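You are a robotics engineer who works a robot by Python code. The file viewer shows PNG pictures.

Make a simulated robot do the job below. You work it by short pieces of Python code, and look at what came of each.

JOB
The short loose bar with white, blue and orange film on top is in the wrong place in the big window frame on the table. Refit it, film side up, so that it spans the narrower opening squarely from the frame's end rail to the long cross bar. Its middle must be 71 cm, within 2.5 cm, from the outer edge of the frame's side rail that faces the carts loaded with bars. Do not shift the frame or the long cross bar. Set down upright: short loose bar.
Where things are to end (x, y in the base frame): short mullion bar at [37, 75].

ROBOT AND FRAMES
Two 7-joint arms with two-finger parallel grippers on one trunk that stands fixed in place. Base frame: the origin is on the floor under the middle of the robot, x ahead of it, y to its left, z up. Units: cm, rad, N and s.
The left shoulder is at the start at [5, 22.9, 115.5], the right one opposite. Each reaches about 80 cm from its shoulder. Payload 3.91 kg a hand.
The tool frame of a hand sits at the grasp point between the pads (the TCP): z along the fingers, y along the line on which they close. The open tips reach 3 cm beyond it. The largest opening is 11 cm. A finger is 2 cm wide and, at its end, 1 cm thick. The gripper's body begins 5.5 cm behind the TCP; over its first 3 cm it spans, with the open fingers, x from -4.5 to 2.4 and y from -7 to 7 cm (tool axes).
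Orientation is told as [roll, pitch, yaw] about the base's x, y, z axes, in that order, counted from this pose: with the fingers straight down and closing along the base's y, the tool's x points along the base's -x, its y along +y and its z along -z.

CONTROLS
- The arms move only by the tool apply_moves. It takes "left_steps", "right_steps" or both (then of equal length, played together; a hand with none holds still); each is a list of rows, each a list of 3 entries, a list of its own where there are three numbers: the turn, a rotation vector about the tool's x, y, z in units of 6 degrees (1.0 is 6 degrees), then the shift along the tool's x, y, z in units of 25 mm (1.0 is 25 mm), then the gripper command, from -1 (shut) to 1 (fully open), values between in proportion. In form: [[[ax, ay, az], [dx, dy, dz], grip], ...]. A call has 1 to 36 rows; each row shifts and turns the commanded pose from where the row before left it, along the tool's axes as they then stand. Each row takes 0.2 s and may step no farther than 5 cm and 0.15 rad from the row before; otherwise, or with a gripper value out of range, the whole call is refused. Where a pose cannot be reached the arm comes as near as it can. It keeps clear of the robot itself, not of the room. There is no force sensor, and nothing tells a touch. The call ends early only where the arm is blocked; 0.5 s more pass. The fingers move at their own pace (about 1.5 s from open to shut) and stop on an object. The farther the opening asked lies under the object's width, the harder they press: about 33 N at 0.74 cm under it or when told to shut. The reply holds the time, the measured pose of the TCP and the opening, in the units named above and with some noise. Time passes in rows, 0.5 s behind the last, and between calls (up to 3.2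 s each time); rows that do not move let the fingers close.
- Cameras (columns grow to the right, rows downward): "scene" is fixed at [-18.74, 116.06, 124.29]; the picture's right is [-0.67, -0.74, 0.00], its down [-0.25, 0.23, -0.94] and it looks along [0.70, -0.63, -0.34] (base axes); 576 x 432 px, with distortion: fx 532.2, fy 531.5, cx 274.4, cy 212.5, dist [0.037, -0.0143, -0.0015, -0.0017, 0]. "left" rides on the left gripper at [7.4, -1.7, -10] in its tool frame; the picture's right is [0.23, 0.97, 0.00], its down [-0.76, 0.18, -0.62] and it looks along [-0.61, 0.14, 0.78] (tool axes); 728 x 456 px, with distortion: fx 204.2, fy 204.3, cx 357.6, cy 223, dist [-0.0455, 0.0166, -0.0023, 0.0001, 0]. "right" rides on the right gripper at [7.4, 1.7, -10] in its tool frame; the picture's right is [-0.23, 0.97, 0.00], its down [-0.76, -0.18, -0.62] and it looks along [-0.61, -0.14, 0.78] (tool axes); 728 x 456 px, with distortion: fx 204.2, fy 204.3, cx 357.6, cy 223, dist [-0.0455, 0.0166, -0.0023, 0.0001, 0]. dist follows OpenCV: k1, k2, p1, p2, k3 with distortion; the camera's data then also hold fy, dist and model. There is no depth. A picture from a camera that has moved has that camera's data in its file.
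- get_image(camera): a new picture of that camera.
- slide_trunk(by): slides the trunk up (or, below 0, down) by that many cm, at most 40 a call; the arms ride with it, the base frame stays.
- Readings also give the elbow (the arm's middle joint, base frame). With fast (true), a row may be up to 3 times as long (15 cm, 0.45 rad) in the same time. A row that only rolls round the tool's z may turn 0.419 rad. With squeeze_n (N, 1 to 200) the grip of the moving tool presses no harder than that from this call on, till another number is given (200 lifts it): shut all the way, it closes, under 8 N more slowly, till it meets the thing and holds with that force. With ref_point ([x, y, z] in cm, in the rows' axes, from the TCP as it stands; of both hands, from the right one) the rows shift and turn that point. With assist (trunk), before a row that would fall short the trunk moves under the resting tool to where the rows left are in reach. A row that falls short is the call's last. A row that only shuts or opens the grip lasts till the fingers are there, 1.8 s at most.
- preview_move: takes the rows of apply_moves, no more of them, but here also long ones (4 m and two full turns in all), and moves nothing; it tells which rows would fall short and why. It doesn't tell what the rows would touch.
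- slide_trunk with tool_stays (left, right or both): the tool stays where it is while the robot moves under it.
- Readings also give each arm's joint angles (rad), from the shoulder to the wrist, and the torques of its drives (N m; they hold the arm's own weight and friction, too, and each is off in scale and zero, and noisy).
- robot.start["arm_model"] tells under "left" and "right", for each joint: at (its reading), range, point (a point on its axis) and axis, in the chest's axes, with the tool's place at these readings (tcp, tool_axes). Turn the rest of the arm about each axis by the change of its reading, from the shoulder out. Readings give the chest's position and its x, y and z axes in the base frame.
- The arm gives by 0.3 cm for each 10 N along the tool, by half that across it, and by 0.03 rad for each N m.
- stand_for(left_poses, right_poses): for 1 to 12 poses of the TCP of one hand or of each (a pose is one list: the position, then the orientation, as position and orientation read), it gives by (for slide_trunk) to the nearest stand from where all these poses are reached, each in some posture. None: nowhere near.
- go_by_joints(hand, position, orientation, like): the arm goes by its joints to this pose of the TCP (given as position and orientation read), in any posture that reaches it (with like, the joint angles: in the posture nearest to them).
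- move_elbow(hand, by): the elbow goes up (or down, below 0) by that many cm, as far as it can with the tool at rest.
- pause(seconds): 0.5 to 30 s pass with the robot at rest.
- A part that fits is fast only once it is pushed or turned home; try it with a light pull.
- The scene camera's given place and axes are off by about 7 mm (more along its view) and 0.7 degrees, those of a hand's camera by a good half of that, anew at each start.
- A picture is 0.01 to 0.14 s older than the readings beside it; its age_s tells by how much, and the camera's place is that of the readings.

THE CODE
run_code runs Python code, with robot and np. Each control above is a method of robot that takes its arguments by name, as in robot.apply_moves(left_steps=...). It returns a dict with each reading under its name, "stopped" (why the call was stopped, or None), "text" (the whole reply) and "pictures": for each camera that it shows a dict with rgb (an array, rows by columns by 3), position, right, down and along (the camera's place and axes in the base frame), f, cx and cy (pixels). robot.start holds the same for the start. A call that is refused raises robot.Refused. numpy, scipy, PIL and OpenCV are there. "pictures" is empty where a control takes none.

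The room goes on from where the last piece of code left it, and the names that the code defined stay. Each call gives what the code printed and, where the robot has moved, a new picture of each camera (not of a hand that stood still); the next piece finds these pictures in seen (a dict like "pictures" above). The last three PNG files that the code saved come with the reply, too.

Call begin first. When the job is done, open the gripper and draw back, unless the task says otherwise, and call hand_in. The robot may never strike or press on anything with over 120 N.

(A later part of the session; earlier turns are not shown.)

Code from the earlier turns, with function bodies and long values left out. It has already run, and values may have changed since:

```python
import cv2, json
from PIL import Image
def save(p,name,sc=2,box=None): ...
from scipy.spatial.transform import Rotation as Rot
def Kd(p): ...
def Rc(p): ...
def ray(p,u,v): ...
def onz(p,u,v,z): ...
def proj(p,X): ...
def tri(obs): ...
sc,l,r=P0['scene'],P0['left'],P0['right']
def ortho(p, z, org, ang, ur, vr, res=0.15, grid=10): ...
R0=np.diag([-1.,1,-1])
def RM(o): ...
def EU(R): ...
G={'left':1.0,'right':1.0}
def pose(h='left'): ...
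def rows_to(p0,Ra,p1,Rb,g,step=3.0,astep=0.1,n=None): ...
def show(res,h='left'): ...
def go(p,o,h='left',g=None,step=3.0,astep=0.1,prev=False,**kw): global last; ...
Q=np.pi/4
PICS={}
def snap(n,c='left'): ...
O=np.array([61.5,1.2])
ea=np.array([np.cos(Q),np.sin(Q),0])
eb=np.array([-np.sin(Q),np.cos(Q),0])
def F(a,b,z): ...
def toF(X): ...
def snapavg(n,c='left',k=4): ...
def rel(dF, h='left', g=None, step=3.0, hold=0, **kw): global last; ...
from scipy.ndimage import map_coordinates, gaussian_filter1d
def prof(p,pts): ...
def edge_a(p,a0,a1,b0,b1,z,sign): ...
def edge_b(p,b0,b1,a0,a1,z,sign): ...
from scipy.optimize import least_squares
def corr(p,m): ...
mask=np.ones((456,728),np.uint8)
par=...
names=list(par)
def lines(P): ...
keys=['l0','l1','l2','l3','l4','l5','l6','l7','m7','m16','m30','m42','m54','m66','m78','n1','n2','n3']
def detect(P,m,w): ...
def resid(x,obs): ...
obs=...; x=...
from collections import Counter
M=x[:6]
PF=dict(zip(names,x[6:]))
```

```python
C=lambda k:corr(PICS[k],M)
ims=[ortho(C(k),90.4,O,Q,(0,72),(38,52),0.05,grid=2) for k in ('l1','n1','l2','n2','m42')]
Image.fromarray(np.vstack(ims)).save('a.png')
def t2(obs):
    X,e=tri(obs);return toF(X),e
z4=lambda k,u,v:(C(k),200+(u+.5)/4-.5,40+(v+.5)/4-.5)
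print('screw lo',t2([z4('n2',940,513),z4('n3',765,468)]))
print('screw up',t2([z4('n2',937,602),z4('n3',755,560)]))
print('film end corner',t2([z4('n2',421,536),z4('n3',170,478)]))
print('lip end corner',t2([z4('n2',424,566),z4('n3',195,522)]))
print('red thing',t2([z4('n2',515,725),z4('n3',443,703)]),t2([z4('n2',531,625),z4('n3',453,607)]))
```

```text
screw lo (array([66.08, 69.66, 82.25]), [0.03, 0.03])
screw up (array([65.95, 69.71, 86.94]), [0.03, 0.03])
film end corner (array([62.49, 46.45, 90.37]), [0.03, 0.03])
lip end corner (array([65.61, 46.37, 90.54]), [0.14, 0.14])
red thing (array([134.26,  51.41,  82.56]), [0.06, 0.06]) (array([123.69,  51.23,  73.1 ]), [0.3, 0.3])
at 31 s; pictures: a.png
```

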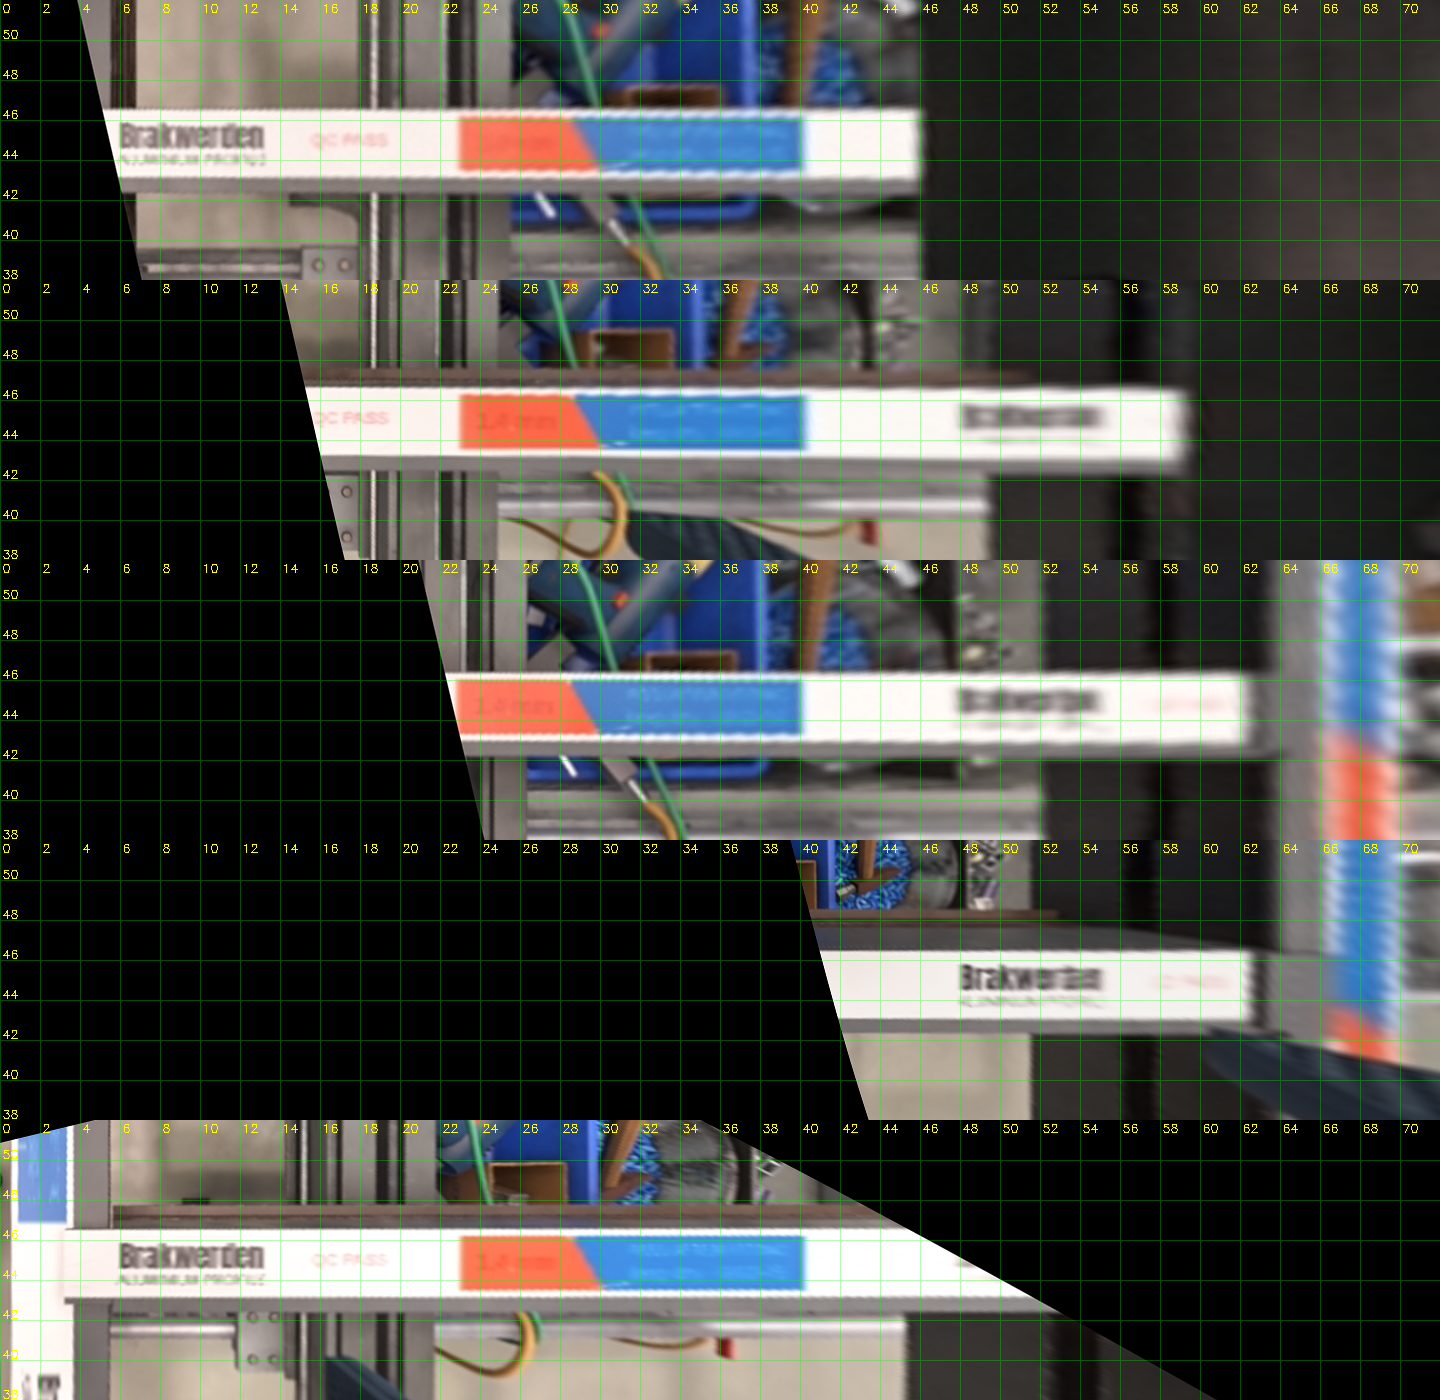

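```python
ims=[]
ks=('l0','n1','l2','l3','n2','n3','m54','l7')
for k in ks:
    print(k,toF(C(k)['position']))
    im=ortho(C(k),90.4,O,Q,(38,74),(64,72),0.03,grid=2).astype(float)
    ims.append((255*(im/255)**0.6).astype(np.uint8))
Image.fromarray(np.vstack(ims[:4])).save('a.png');Image.fromarray(np.vstack(ims[4:6]+[(255*(ortho(C(k),90.4,O,Q,(38,74),(30,38),0.03,grid=2)/255)**0.6).astype(np.uint8) for k in ('m54','m42')])).save('b.png')
```

```text
l0 [ -0.36  55.62 115.68]
n1 [ 12.84  48.36 111.53]
l2 [ 15.72  43.8  115.78]
l3 [ 17.52  56.6  113.76]
n2 [ 32.39  51.13 103.06]
n3 [ 32.46  60.43 102.67]
m54 [  5.57  61.1  108.91]
l7 [  6.7   61.18 106.57]
at 31 s; pictures: a.png, b.png
```

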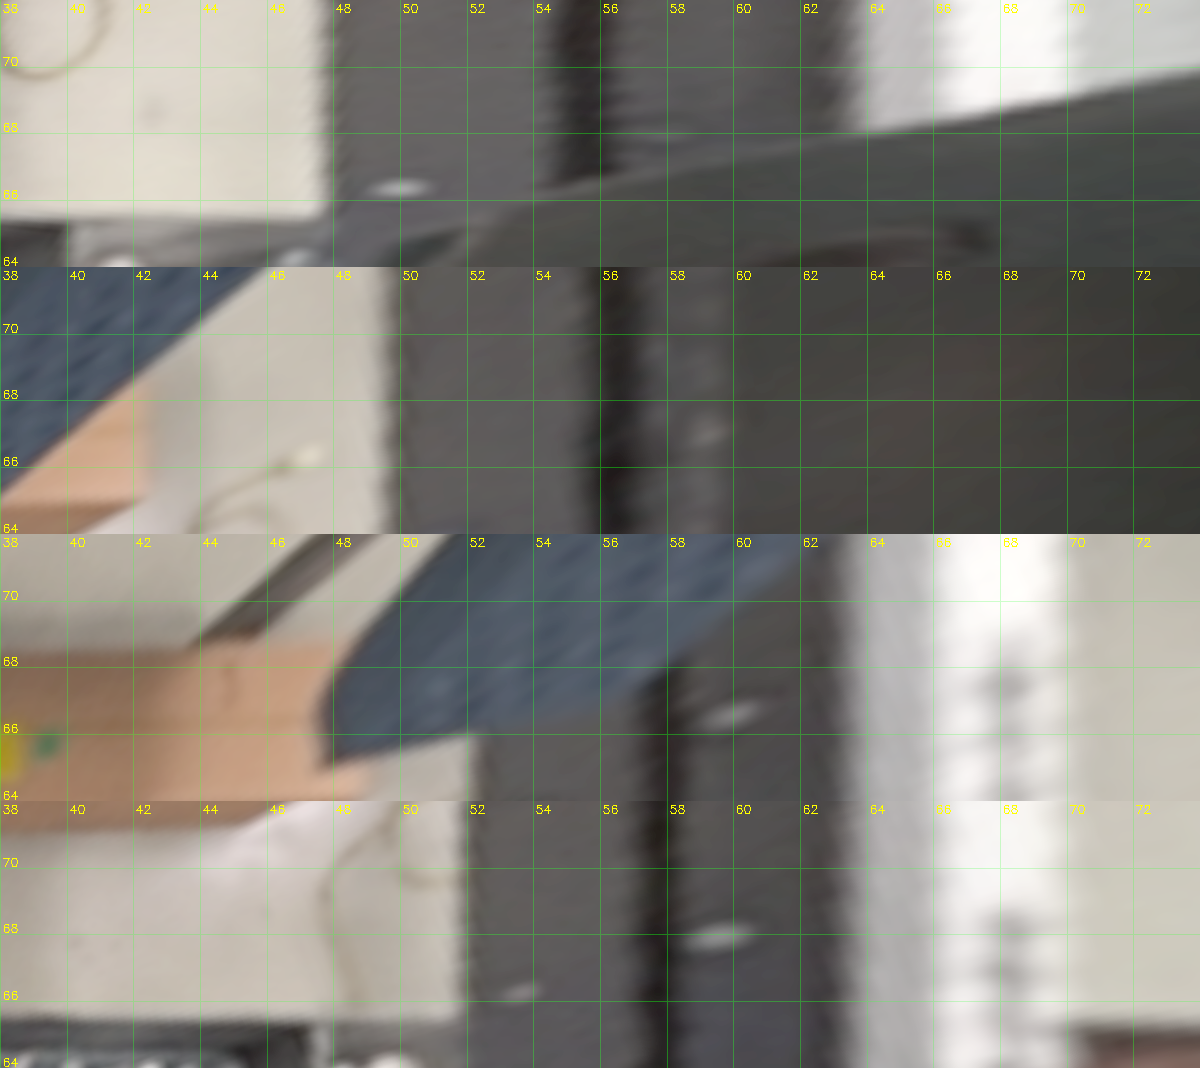

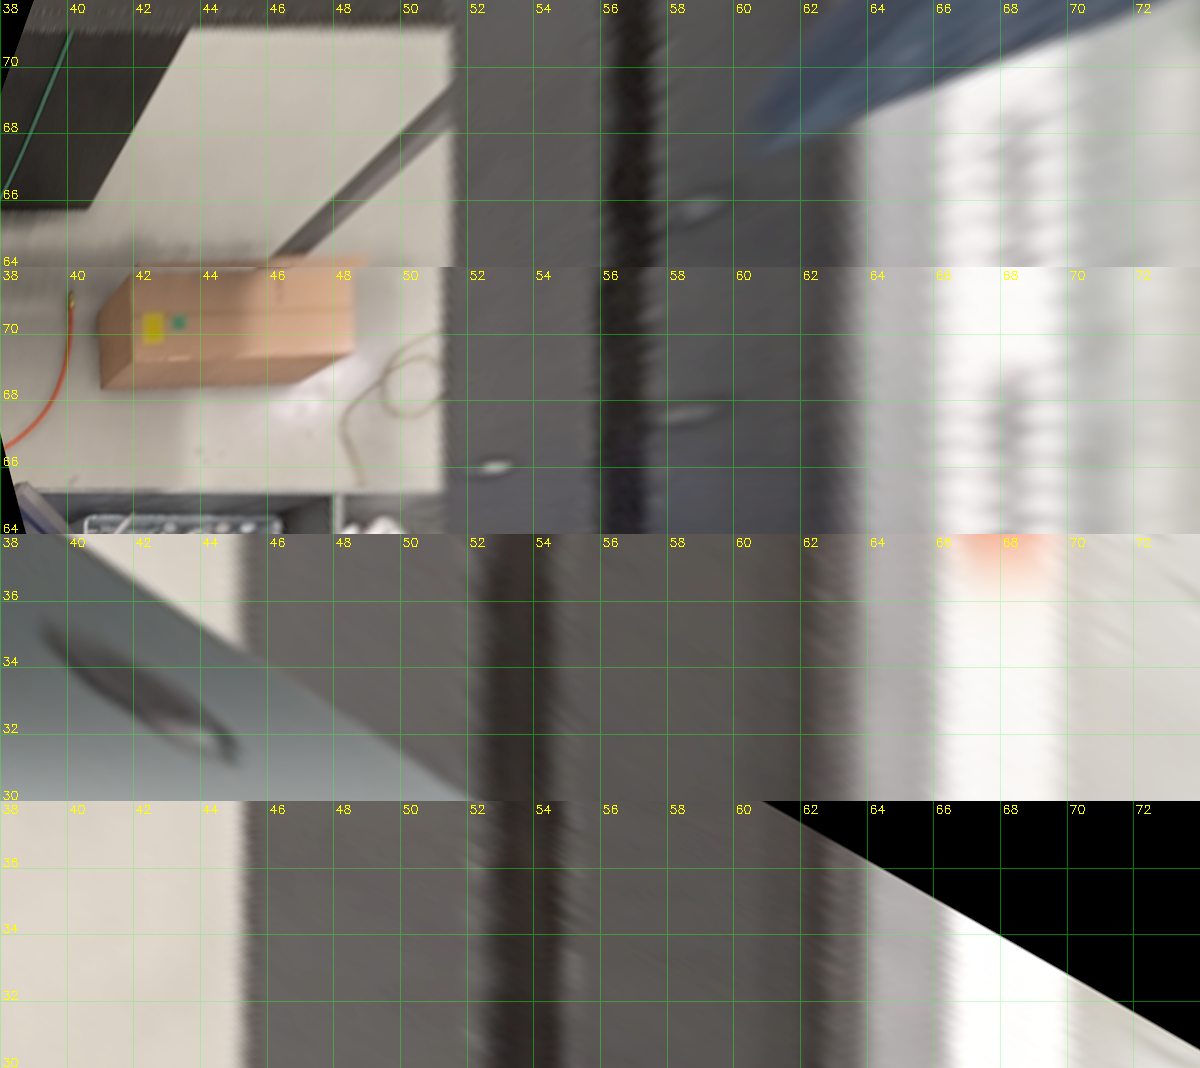

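```python
LE=np.radians(-15)
go(F(34.45,44.45,101),[0,LE,Q])
last=robot.slide_trunk(by=-9,tool_stays='left');show(last);print(last['text'])
```

```text
t 32.4 stopped None pos [54.41, 57.1, 101.04] ori [0.001, -0.262, 0.791] gap 11.01
   q [1.4, 1.049, -1.107, 1.002, 1.157, -1.585, 0.677] tau [10.93, 2.81, 5.93, 1.41, -0.02, 0.35, -0.07] elbow [21.95, 49.06, 113.61] chest [0.02, 0.06, 115.46]
t 34.2 stopped None pos [54.42, 57.11, 101.09] ori [0.001, -0.262, 0.791] gap 11.01
   q [1.613, 0.981, -1.105, 0.894, 1.101, -1.754, 0.599] tau [11.28, 0.44, 4.85, 2.38, 0.03, 0.39, 0.05] elbow [23.67, 47.75, 108.42] chest [-0.08, -0.03, 106.72]
time_s: 34.2
left_position: [54.42, 57.11, 101.09]
left_orientation: [0.001, -0.262, 0.791]
left_finger_gap: 11.01
left_joint angles: [1.613, 0.981, -1.105, 0.894, 1.101, -1.754, 0.599]
left_joint torques: [11.28, 0.44, 4.85, 2.38, 0.03, 0.39, 0.05]
left_elbow: [23.67, 47.75, 108.42]
right_position: [35.19, 0.54, 103.62]
right_orientation: [0.0, 0.001, 0.0]
right_finger_gap: 10.99
right_joint angles: [1.836, 0.246, -1.333, 1.784, -1.248, 1.801, -1.536]
right_joint torques: [11.12, 1.46, 5.17, 0.13, 0.01, -0.13, -0.04]
right_elbow: [34.22, -28.59, 115.31]
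trunk travel left (down, up): [-28.5, 21.8]
chest position: [-0.08, -0.03, 106.72]
chest axes: [[1.0, 0.0, 0.0001], [0.0, 1.0, 0.0], [-0.0001, 0.0, 1.0]]
at 34 s; pictures: scene, right, left
```

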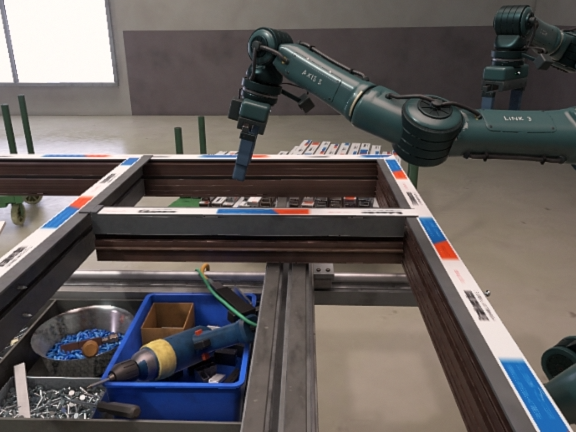

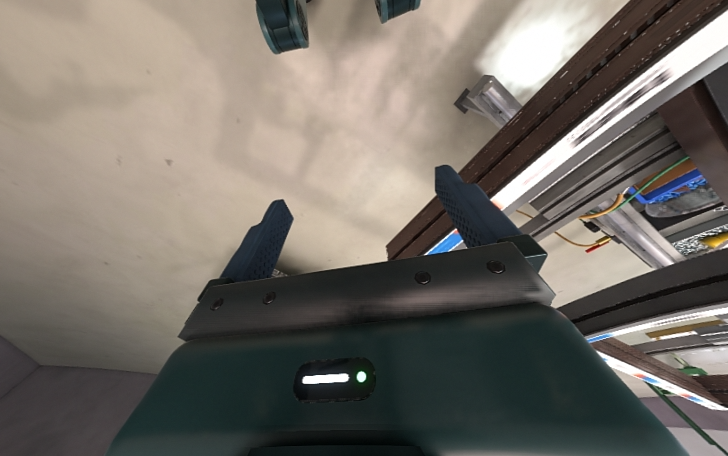

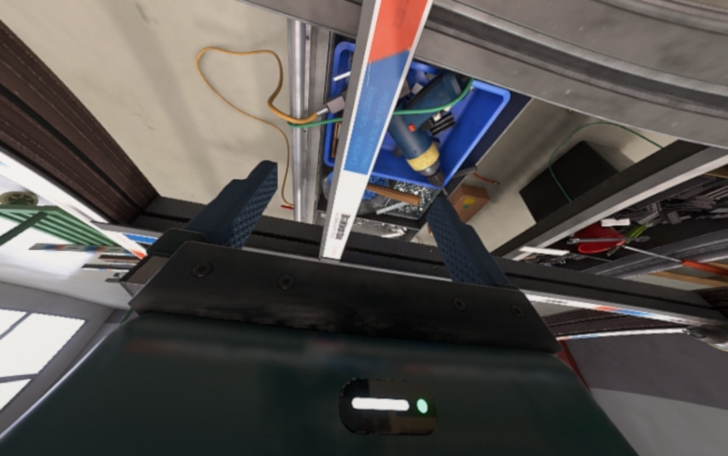

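```python
last=robot.move_elbow(hand='left',by=5);show(last)
def avg(n=4,h='left'):
    global last
    Ps=[];Os=[];T=[]
    for i in range(n):
        last=robot.pause(seconds=0.5);Ps.append(last[h+'_position']);Os.append(last[h+'_orientation']);T.append(last[h+'_joint torques'])
    p=np.mean(Ps,0);o=np.mean(Os,0)
    print('avg F',toF(p),'ori deg',np.degrees(o),'sd',np.std(Ps,0),np.degrees(np.std(Os,0)),'tau',np.mean(T,0),'gap',last[h+'_finger_gap'])
    return p,o
def trim(pt,ot,n=4,g=None,step=1.5):
    global last
    if g is not None:G['left']=g
    p,o=avg(n)
    last=robot.apply_moves(left_steps=rows_to(p,RM(o),np.array(pt),RM(ot),G['left'],step));show(last)
trim(F(34.45,44.45,97),[0,LE,Q],g=0.5)
p,o=avg()
Ra=RM(o)
rows=rows_to(p,Ra,F(34.45,44.45,88),Ra,0.5)+rows_to(F(34.45,44.45,88),Ra,F(34.45,70,89),Ra,0.5)+rows_to(F(34.45,70,89),Ra,F(34.45,70,101),Ra,0.5)
print(robot.preview_move(left_steps=rows)['text'])
snap('g0')
Image.fromarray(ortho(C('g0'),90.4,O,Q,(20,72),(34,56),0.04,grid=2)).save('a.png')
```

```text
t 35.8 stopped None pos [54.43, 57.1, 100.99] ori [0.001, -0.262, 0.791] gap 11.01
   q [1.97, 0.998, -1.817, 0.887, 1.518, -1.569, 0.646] tau [11.45, -3.81, 5.59, -0.57, -0.03, 0.22, -0.03] elbow [22.26, 47.97, 113.09] chest [0.04, 0.11, 106.39]
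avg F [ 34.54  44.53 101.  ] ori deg [  0.06 -15.01  45.32] sd [0.   0.01 0.01] [0. 0. 0.] tau [11.22 -3.28  5.46 -0.24 -0.08  0.28 -0.  ] gap 11.01
t 38.9 stopped None pos [54.41, 57.21, 97.1] ori [0.0, -0.262, 0.781] gap 8.28
   q [1.895, 1.045, -1.806, 0.96, 1.51, -1.496, 0.681] tau [10.85, -3.37, 6.12, -0.48, 0.04, 0.31, -0.05] elbow [21.7, 48.34, 111.5] chest [0.03, 0.11, 106.41]
avg F [34.56 44.58 97.09] ori deg [  0.   -14.95  44.75] sd [0. 0. 0.] [0. 0. 0.] tau [11.14 -2.73  5.72 -0.29 -0.07  0.29 -0.01] gap 8.28
every row is in reach
at 41 s; pictures: scene, left, a.png
```

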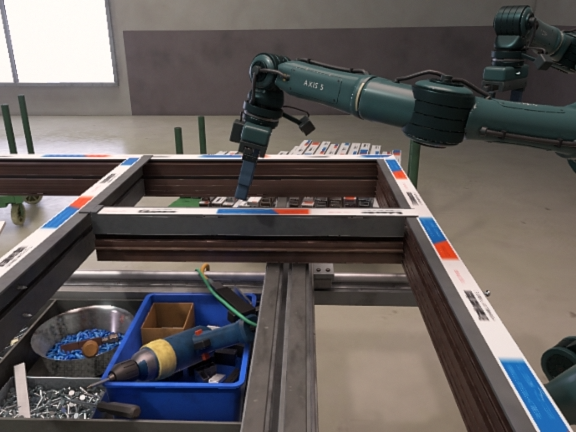

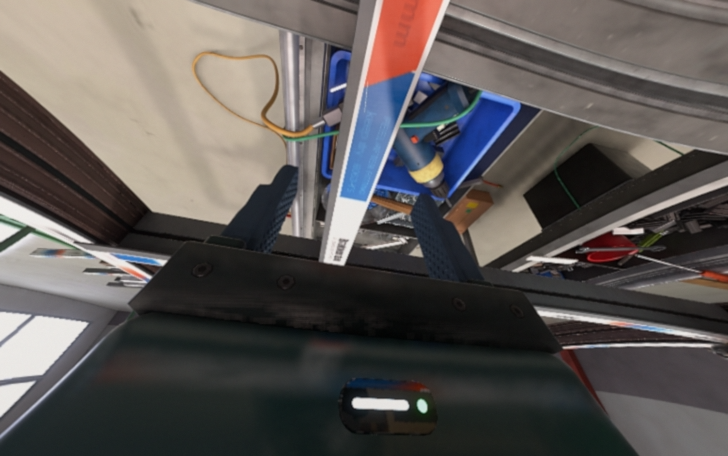

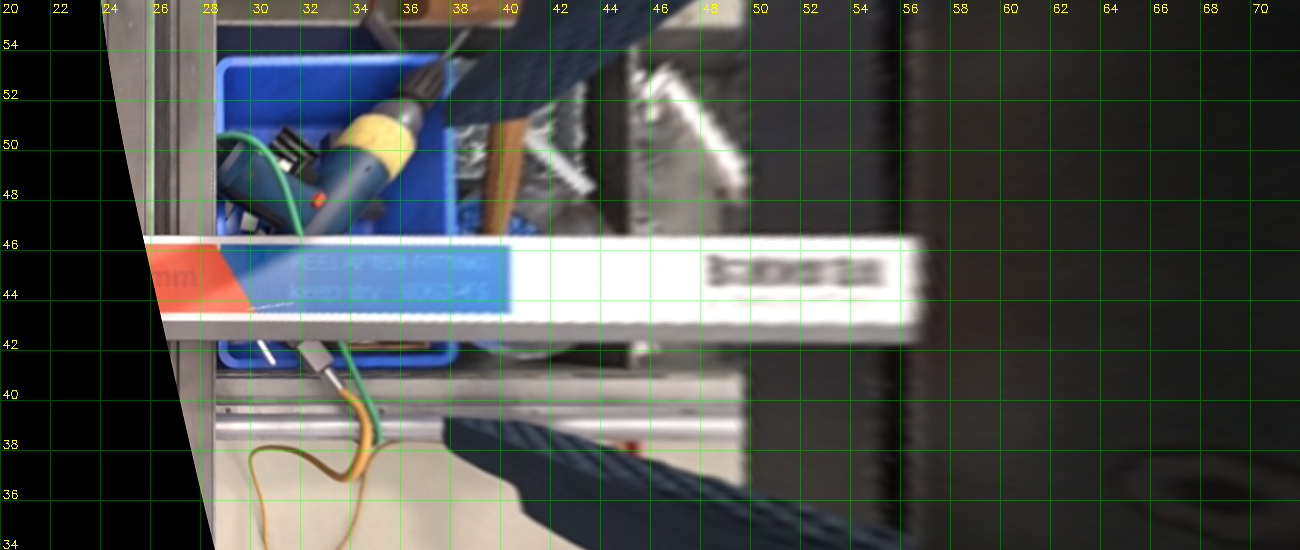

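```python
Ml=Rc(l)@R0; Mr=Rc(r)@R0   # rows: cam axes in tool
Mr2=Mr*np.array([1,-1,1]);Mr2[0]*=-1
Mt=Rot.from_matrix(np.array([Ml,Mr2])).mean().as_matrix()
def toolpose(p):
    R=Rc(p).T@Mt; R=Rot.from_matrix(R).as_matrix()
    return np.array(p['position'])-R@np.array([7.4,-1.7,-10]),R
for k in ('m7','m16','m30','m42','m54','m66','m78','l2','l3','n2','n3','g0'):
    p,R=toolpose(PICS[k]);print(k,toF(p),np.degrees(EU(R)))
h=lambda k,u,v,s=2:(C(k),u/s,v/s)
print('hose end at beam',t2([h('l2',888,146),h('l3',750,92),h('g0',481,91,1)]))
print('drill red button',t2([h('l2',802,209),h('l3',689,174)]))
print('drill tip',t2([z4('n2',1102,187),z4('n3',910,112)]))
print('hammer handle end',t2([z4('n2',915,210),z4('n3',720,145)]))
print('white strip end',t2([z4('n2',703,293),z4('n3',563,247)]))
# overlay model box on scene
im=cv2.resize(PICS['s0']['rgb'],None,fx=2.5,fy=2.5,interpolation=cv2.INTER_CUBIC).copy()
for a_ in (5.7,63.2):
    for z in (90.4,85,80):
        u=(proj(sc,F(a_,46.55,z))+.5)*2.5;cv2.circle(im,(int(u[0]),int(u[1])),3,(0,255,0),-1)
for a_ in (3.2,65.7):
    u=(proj(sc,F(a_,46.55,90.4))+.5)*2.5;cv2.circle(im,(int(u[0]),int(u[1])),3,(255,0,255),-1)
Image.fromarray(im[350:900]).save('a.png')
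```

```text
m7 [ 7.27  7.04 99.24] [ -0.32   0.22 -44.63]
m16 [ 7.26 16.07 99.27] [ -0.37   0.29 -44.59]
m30 [ 7.24 29.82 99.09] [ -0.46   0.23 -44.65]
m42 [ 7.35 41.94 99.15] [ -0.37   0.3  -44.54]
m54 [ 7.19 53.98 99.26] [ -0.32   0.18 -44.7 ]
m66 [ 7.25 65.9  99.17] [ -0.37   0.23 -44.7 ]
m78 [ 7.24 78.09 99.24] [ -0.45   0.11 -44.7 ]
l2 [ 26.29  45.43 110.12] [  0.05 -25.21  44.91]
l3 [ 28.07  58.3  108.08] [  0.22 -25.1   45.13]
n2 [ 44.03  52.8  100.21] [  0.52 -39.58  44.74]
n3 [44.13 62.09 99.95] [ -0.23 -40.29  45.3 ]
g0 [34.57 44.5  97.29] [ -0.04 -15.01  44.73]
hose end at beam (array([32.64, 58.81, 75.38]), [0.06, 0.22, 0.28])
drill red button (array([43.1 , 55.08, 70.53]), [0.02, 0.02])
drill tip (array([56.88, 71.1 , 71.35]), [0.1, 0.1])
hammer handle end (array([60.02, 64.33, 71.87]), [0.0, 0.0])
white strip end (array([75.52, 58.02, 65.22]), [0.02, 0.02])
at 41 s; pictures: a.png
```

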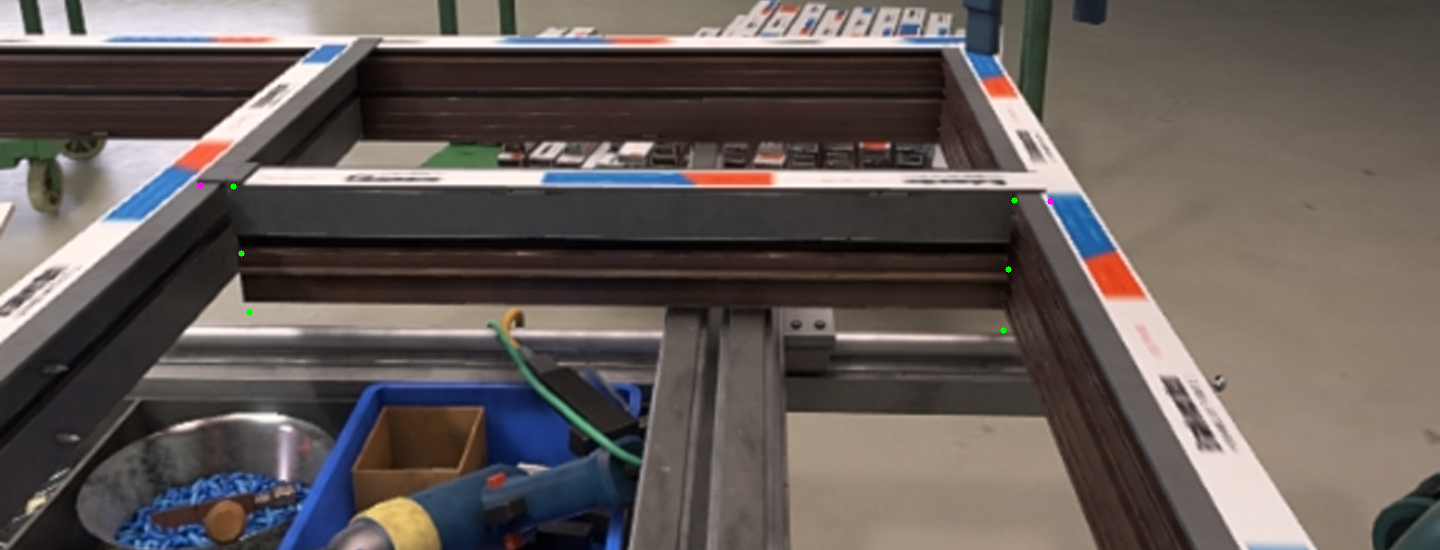

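```python
def tp():
    p,R=toolpose(snap('tmp'));print('cam-derived F',toF(p),np.degrees(EU(R)));return p,R
def to(pt,ot,g=None,step=1.5,hold=1,**kw):
    global last
    if g is not None:G['left']=g
    p,R=toolpose(snap('tmp'))
    last=robot.apply_moves(left_steps=rows_to(p,R,np.array(pt),RM(ot),G['left'],step)+[[[0,0,0],[0,0,0],G['left']]]*hold,**kw);show(last);return tp()
to(F(34.45,44.45,88.2),[0,LE,Q])
snap('g1');save(PICS['g1'],'a.png',2,(0,0,728,330));save(snap('s2','scene'),'b.png',3,(60,90,480,290))
```

```text
t 42.7 stopped None pos [54.36, 56.6, 88.03] ori [0.0, -0.261, 0.781] gap 8.28
   q [1.74, 1.082, -1.859, 1.04, 1.531, -1.297, 0.754] tau [11.16, -0.68, 6.14, -0.46, -0.08, 0.28, -0.01] elbow [21.1, 49.45, 108.66] chest [0.04, 0.12, 106.38]
cam-derived F [34.25 44.15 88.14] [  0.07 -15.    44.95]
at 43 s; pictures: scene, left, a.png, b.png
```

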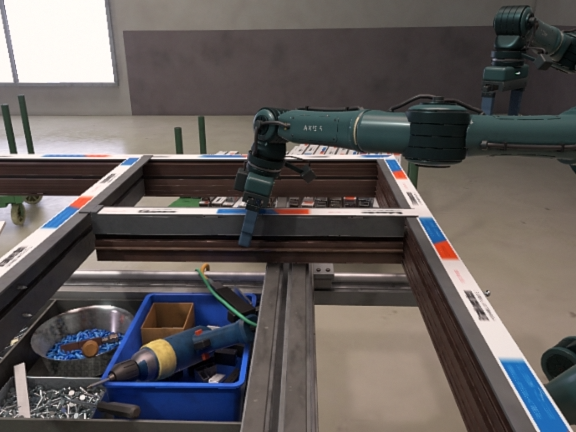

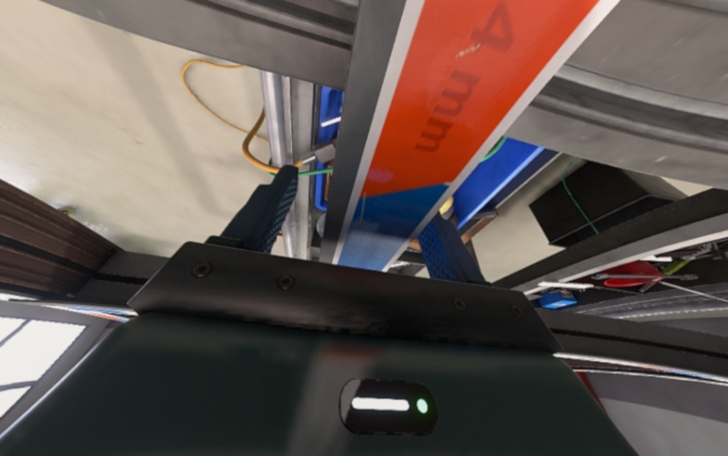

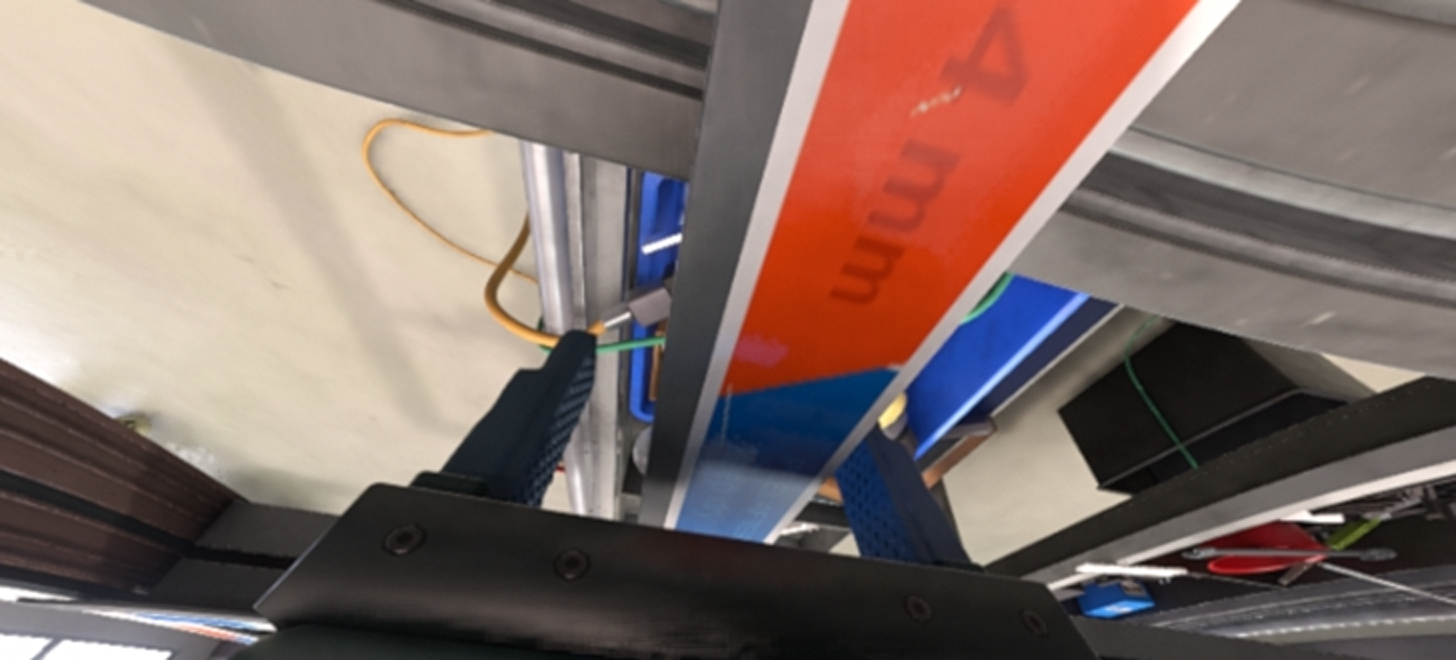

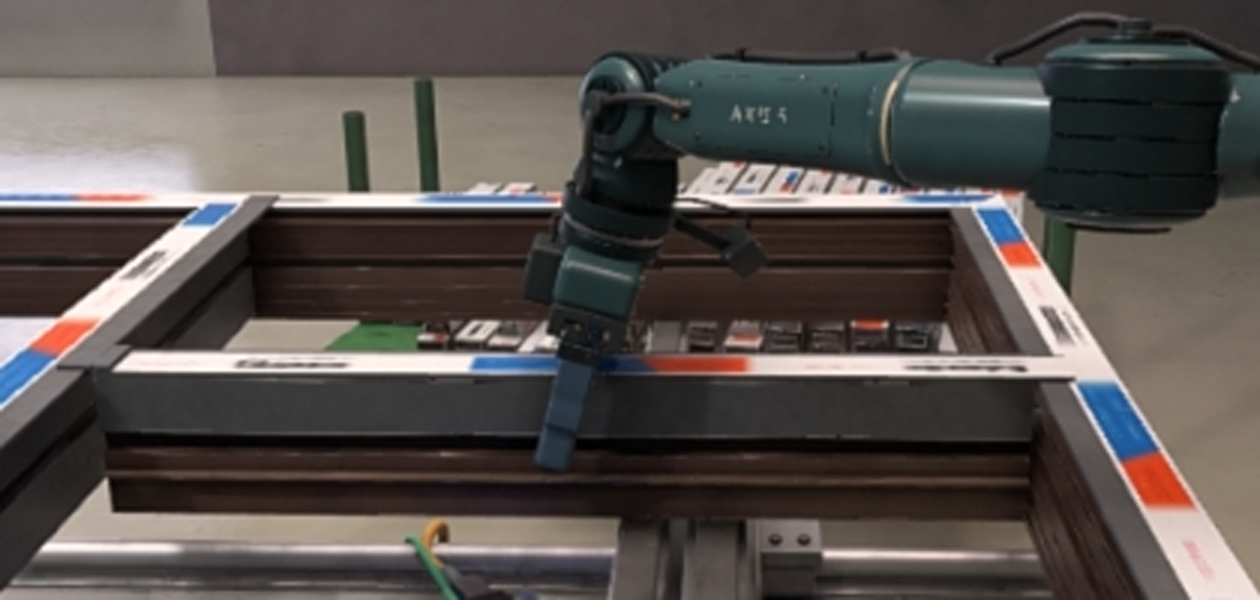

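```python
for k in('g0','g1'):
    p=C(k);a0,a1=(27,31) 
    print(k,toF(toolpose(PICS[k])[0]),edge_b(p,41.8,42.8,a0,a1,90.4,-1),edge_b(p,42.8,43.4,a0,a1,90.4,1),edge_b(p,46.1,47.2,a0,a1,90.4,-1))
Image.fromarray(ortho(C('g1'),90.4,O,Q,(22,42),(38,52),0.02,grid=1)).save('a.png')
```

```text
g0 [34.57 44.5  97.29] 42.08 43.18 46.58
g1 [34.25 44.15 88.14] 42.03 43.13 46.54
at 43 s; pictures: a.png
```

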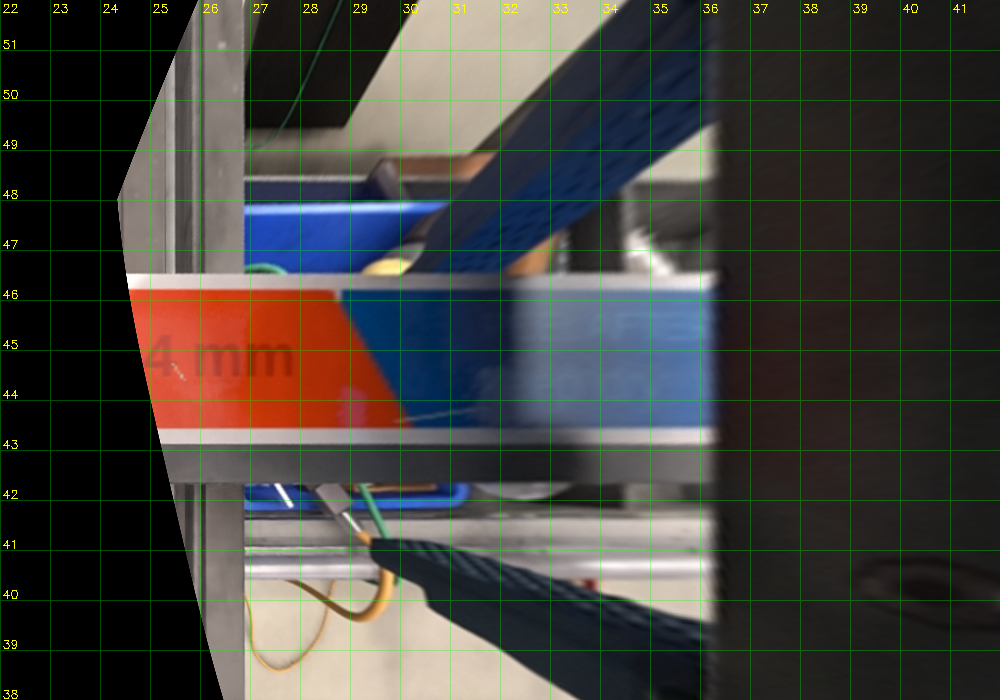

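```python
rel([0.2,0.25,0],hold=2);tp()
rows=[[[0,0,0],[0,0,0],g] for g in (0.3,0.1,-0.05,-0.12)]
last=robot.apply_moves(left_steps=rows);G['left']=-0.12;show(last);tp()
```

```text
t 43.4 stopped None pos [54.41, 56.93, 87.95] ori [0.0, -0.261, 0.781] gap 8.28
   q [1.735, 1.082, -1.855, 1.023, 1.534, -1.293, 0.738] tau [11.35, -1.46, 6.14, -0.21, -0.1, 0.27, 0.04] elbow [21.35, 49.43, 108.52] chest [0.04, 0.12, 106.37]
   F [34.39 44.42 87.95]
cam-derived F [34.47 44.44 88.12] [ -0.02 -14.93  44.77]
t 45.0 stopped None pos [54.42, 56.92, 87.95] ori [0.0, -0.261, 0.791] gap 4.79
   q [1.735, 1.08, -1.855, 1.023, 1.532, -1.295, 0.745] tau [11.05, -1.09, 6.08, -0.58, -0.05, 0.29, 0.0] elbow [21.33, 49.55, 108.14] chest [0.04, 0.12, 106.37]
cam-derived F [34.47 44.5  88.14] [  0.05 -15.11  45.18]
at 45 s; pictures: scene, left
```

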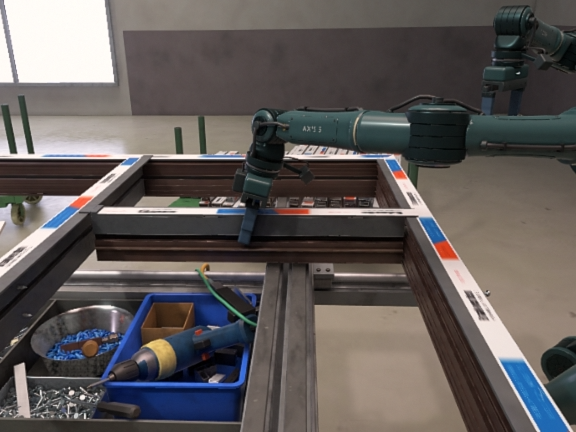

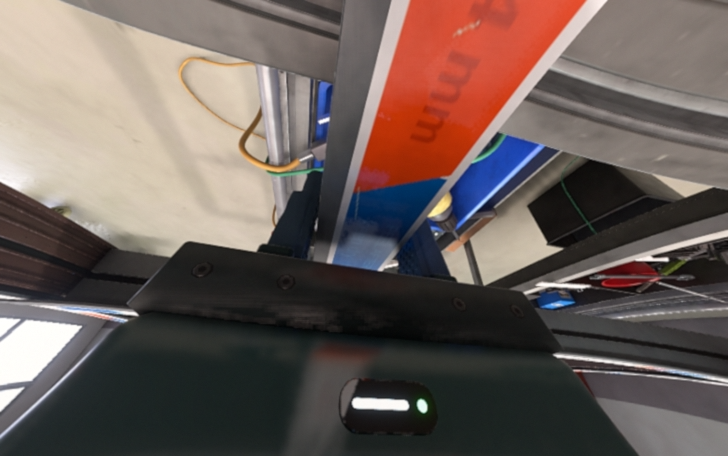

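```python
snap('sb','scene')
rows=[[[0,0,0],[0,0,0],g] for g in (-0.2,-0.28,-0.36,-0.6,-1,-1)]
last=robot.apply_moves(left_steps=rows);G['left']=-1;show(last);pg,Rg=tp();snap('g2');snap('sc2','scene')
p=C('g2');print(edge_b(p,42.8,43.4,27,31,90.4,1),edge_b(p,46.1,47.2,27,31,90.4,-1))
save(PICS['sc2'],'b.png',3,(60,140,480,290))
```

```text
t 46.4 stopped None pos [54.44, 56.9, 87.96] ori [-0.002, -0.263, 0.787] gap 4.2
   q [1.735, 1.08, -1.855, 1.023, 1.532, -1.295, 0.745] tau [10.84, 0.34, 5.48, -1.36, -0.35, -0.13, 0.0] elbow [21.33, 49.55, 108.14] chest [0.06, 0.11, 106.37]
cam-derived F [34.47 44.47 88.14] [  0.05 -15.12  45.12]
43.23 46.7
at 46 s; pictures: scene, left, b.png
```

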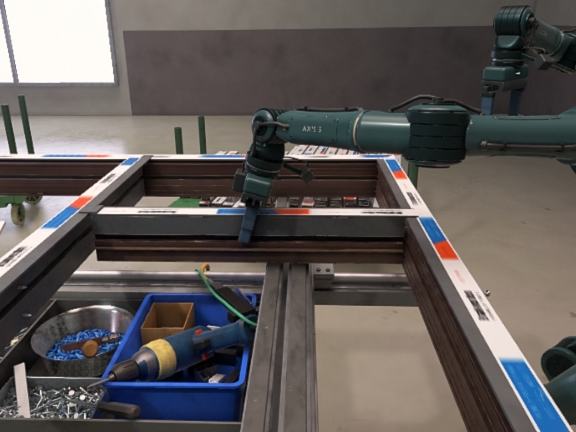

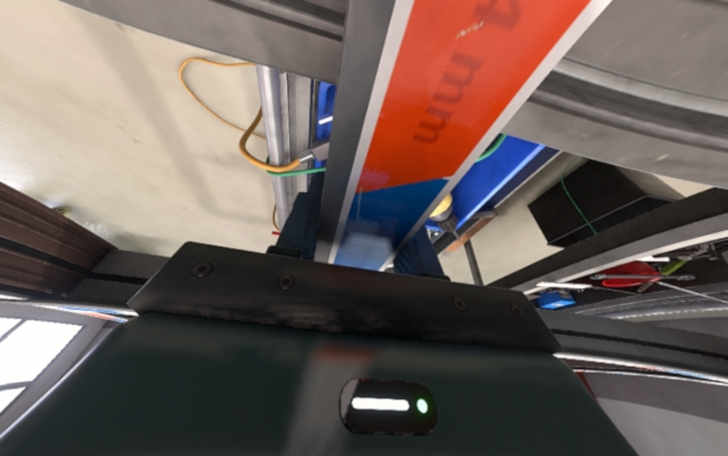

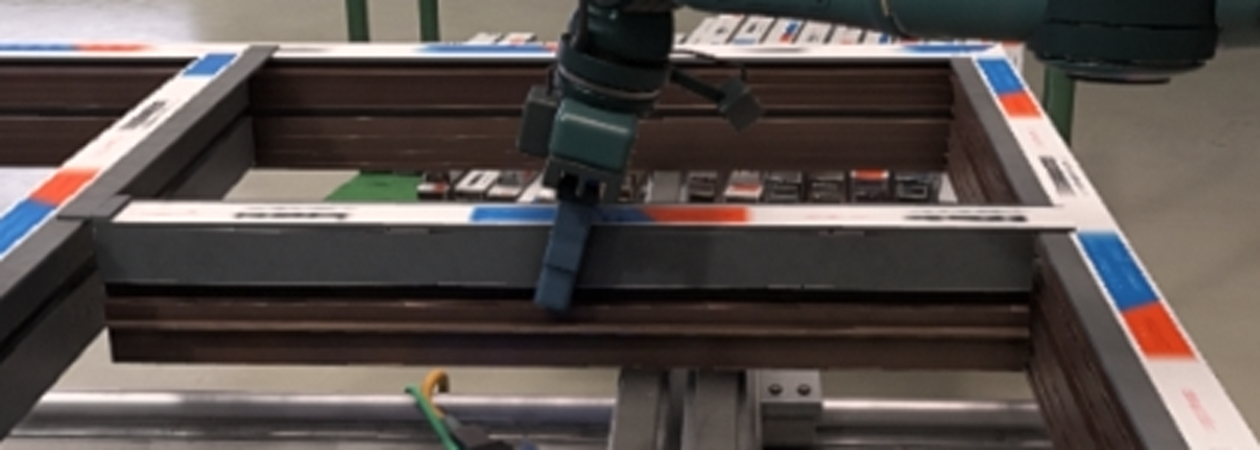

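```python
rel([0,0,1.7],step=0.3,hold=2);tp();snap('g3');snap('sc3','scene')
p=C('g3')
def pair(k1,k2,name,box=(60,150,480,290),s=3):
    A=[cv2.resize(PICS[k]['rgb'][box[1]:box[3],box[0]:box[2]],None,fx=s,fy=s,interpolation=cv2.INTER_CUBIC) for k in(k1,k2)]
    Image.fromarray((255*(np.vstack(A)/255)**0.75).astype(np.uint8)).save(name)
pair('sc2','sc3','a.png')
```

```text
t 48.1 stopped None pos [54.44, 57.19, 89.65] ori [-0.003, -0.261, 0.787] gap 4.2
   q [1.761, 1.077, -1.84, 1.011, 1.527, -1.335, 0.731] tau [14.46, -1.77, 8.36, -1.0, -0.34, 0.59, -0.02] elbow [21.27, 49.09, 108.81] chest [0.04, 0.09, 106.27]
   F [34.6  44.58 89.65]
cam-derived F [34.51 44.55 89.76] [ -0.04 -14.97  45.18]
at 48 s; pictures: scene, left, a.png
```

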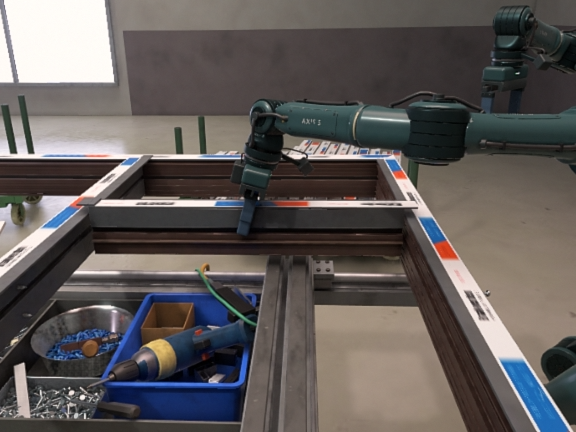

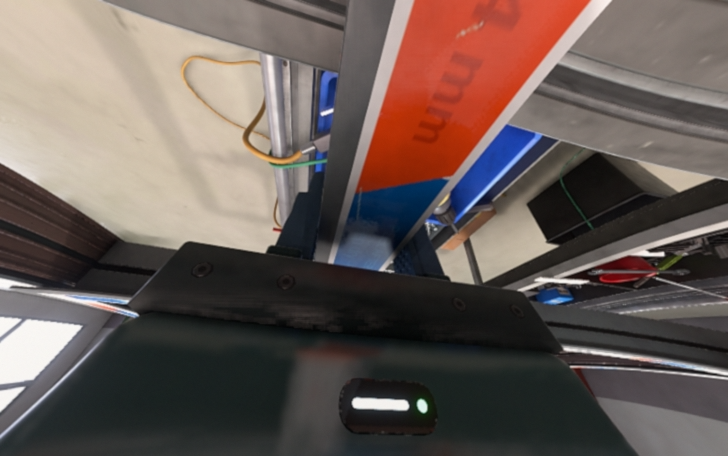

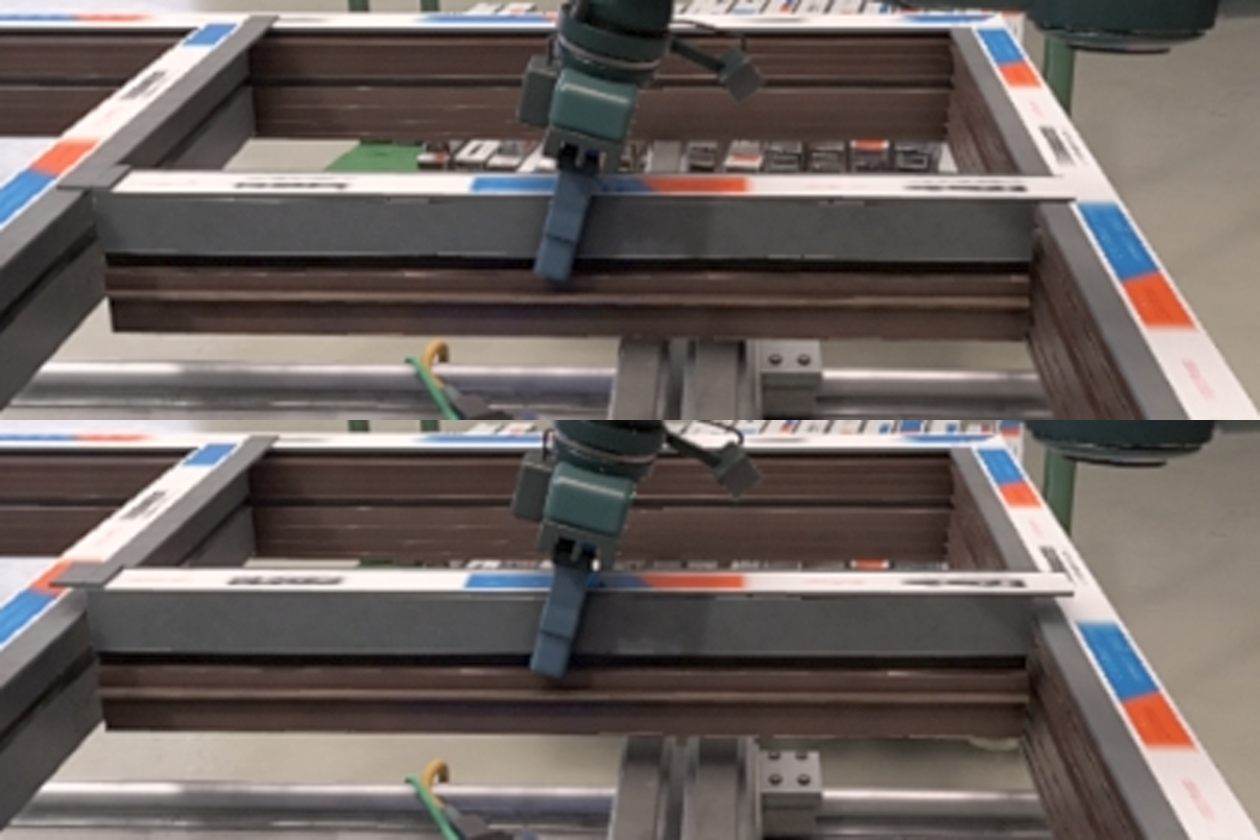

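```python
# calibrate scene camera on start picture using the fitted model
PF2=dict(PF);PF2['thc']=0;PF2['c0']=66.25
sp=dict(PICS['s0']);sp['rgb']=np.mean([PICS['s0']['rgb'],PICS['s1']['rgb']],0)
def edgeobs(p,g,fn,nv,sg,ss,w,th=1.0):
    out=[]
    for s in ss:
        X=fn(s);u0=proj(p,X);u1=proj(p,fn(s+0.1));un=proj(p,X+0.1*nv)
        if not(8<u0[0]<568 and 8<u0[1]<424):continue
        t=(u1-u0);t/=np.linalg.norm(t);n=np.array([-t[1],t[0]]);n*=np.sign(n@(un-u0))
        d=np.arange(-w,w+.01,0.1);pts=u0+d[:,None]*n
        pr=np.mean([map_coordinates(g,[(pts+j*t)[:,1],(pts+j*t)[:,0]],order=1,mode='nearest') for j in(-1,0,1)],0)
        dd=gaussian_filter1d(pr,5,order=1)*sg;i=np.argmax(dd)
        if dd[i]>th and 3<i<len(d)-4:out.append((X,pts[i],n))
    return out
g=np.asarray(sp['rgb'],float).min(2);Ls=lines(PF2);ms=np.zeros(6)
for w in (7,4,3):
    p=corr(sp,ms);ob=[]
    ob+=edgeobs(p,g,*Ls['a0'][:3],list(np.arange(24,42,1.))+list(np.arange(66,88,1.)),w)
    ob+=edgeobs(p,g,*Ls['a1'][:3],list(np.arange(24,40,1.))+list(np.arange(66,88,1.)),w)
    ob+=edgeobs(p,g,*Ls['b1'][:3],list(np.arange(14,30,1.))+list(np.arange(52,60,1.)),w)
    ob+=edgeobs(p,g,*Ls['bb1'][:3],list(np.arange(7,21,1.))+list(np.arange(42,60,1.)),w)
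    ob+=edgeobs(p,g,*Ls['c0'][:3],list(np.arange(14,33,1.))+list(np.arange(56,72,1.)),w)
    X=np.array([o[0] for o in ob]);U=np.array([o[1] for o in ob]);N=np.array([o[2] for o in ob])
    f=lambda m:np.r_[np.sum((proj(corr(sp,m),X)-U)*N,1),m[:3]/1.4,m[3:]/0.03]
    s_=least_squares(f,ms,loss='soft_l1',f_scale=0.3);ms=s_.x;print(len(ob),np.median(abs(s_.fun)),ms[:3],np.degrees(ms[3:]))
CS=lambda k:corr(PICS[k],ms)
def barpose(k,bface,z0):
    # bface: b of the bar's face toward the scene camera; returns top z near both ends and a of the colour edges
    p=CS(k);g=np.asarray(p['rgb'],float).min(2);res=[]
    for a0,a1 in((7,21),(43,60)):
        Z=np.arange(z0-1.2,z0+0.6,0.01);uv=proj(p,np.array([[F(a,bface,z) for z in Z] for a in np.linspace(a0,a1,40)]))
        pr=map_coordinates(g,[uv[...,1],uv[...,0]],order=3).mean(0);res.append(Z[np.argmax(gaussian_filter1d(pr,5,order=1))])
    zt=np.mean(res);ed=[]
    for a0,sg in((22.9,-1),(40.3,1)):
        A=np.arange(a0-1.5,a0+1.5,0.01);uv=proj(p,np.array([[F(a,b,zt) for a in A] for b in np.linspace(bface-2.6,bface-0.9,12)]))
        pr=map_coordinates(g,[uv[...,1],uv[...,0]],order=3).mean(0);ed.append(A[np.argmax(sg*gaussian_filter1d(pr,10,order=1))])
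    print(k,'z near/far',np.array(res),'colour edges a',np.array(ed))
barpose('s0',46.55,90.4);barpose('sb',46.55,90.4);barpose('sc2',46.6,90.4);barpose('sc3',46.65,91.9)
```

```text
168 0.07548312399302164 [0.57 0.01 0.22] [ 0.31  0.18 -0.77]
168 0.0705328124752885 [0.58 0.01 0.24] [ 0.3   0.19 -0.77]
168 0.0918769683598278 [0.58 0.01 0.24] [ 0.31  0.19 -0.78]
s0 z near/far [90.46 90.45] colour edges a [23.04 40.06]
sb z near/far [90.46 90.45] colour edges a [23.03 40.06]
sc2 z near/far [90.45 90.46] colour edges a [23.02 40.06]
sc3 z near/far [92.05 91.96] colour edges a [23.21 40.28]
at 48 s; pictures: none, as the robot has not moved
```

```python
def chk(n):
    p,R=tp();snap(n,'scene');f=toF(p);barpose(n,f[1]+2.13,f[2]+2.25);return f
rel([-0.18,0,0],hold=2);chk('c0')
rel([0,5,0],step=0.6,hold=2);chk('c1')
```

```text
t 49.6 stopped None pos [54.33, 57.19, 89.54] ori [-0.002, -0.261, 0.787] gap 4.2
   q [1.765, 1.082, -1.84, 1.023, 1.524, -1.339, 0.737] tau [15.23, -1.67, 8.51, -0.5, -0.37, 0.53, 0.03] elbow [21.19, 49.3, 108.76] chest [0.04, 0.09, 106.27]
   F [34.52 44.66 89.54]
cam-derived F [34.59 44.57 89.7 ] [  0.02 -14.96  45.03]
c0 z near/far [92.11 92.07] colour edges a [23.06 40.11]
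t 51.8 stopped None pos [50.76, 60.71, 89.69] ori [-0.003, -0.261, 0.787] gap 4.2
   q [1.777, 1.204, -1.822, 1.082, 1.501, -1.347, 0.675] tau [12.82, -2.68, 8.93, -0.97, -0.36, 0.6, 0.02] elbow [17.72, 51.07, 108.35] chest [0.03, 0.09, 106.27]
   F [34.49 49.67 89.69]
cam-derived F [34.38 49.47 89.77] [  0.03 -15.    45.03]
c1 z near/far [92.17 92.11] colour edges a [22.99 40.05]
at 52 s; pictures: scene, left
```

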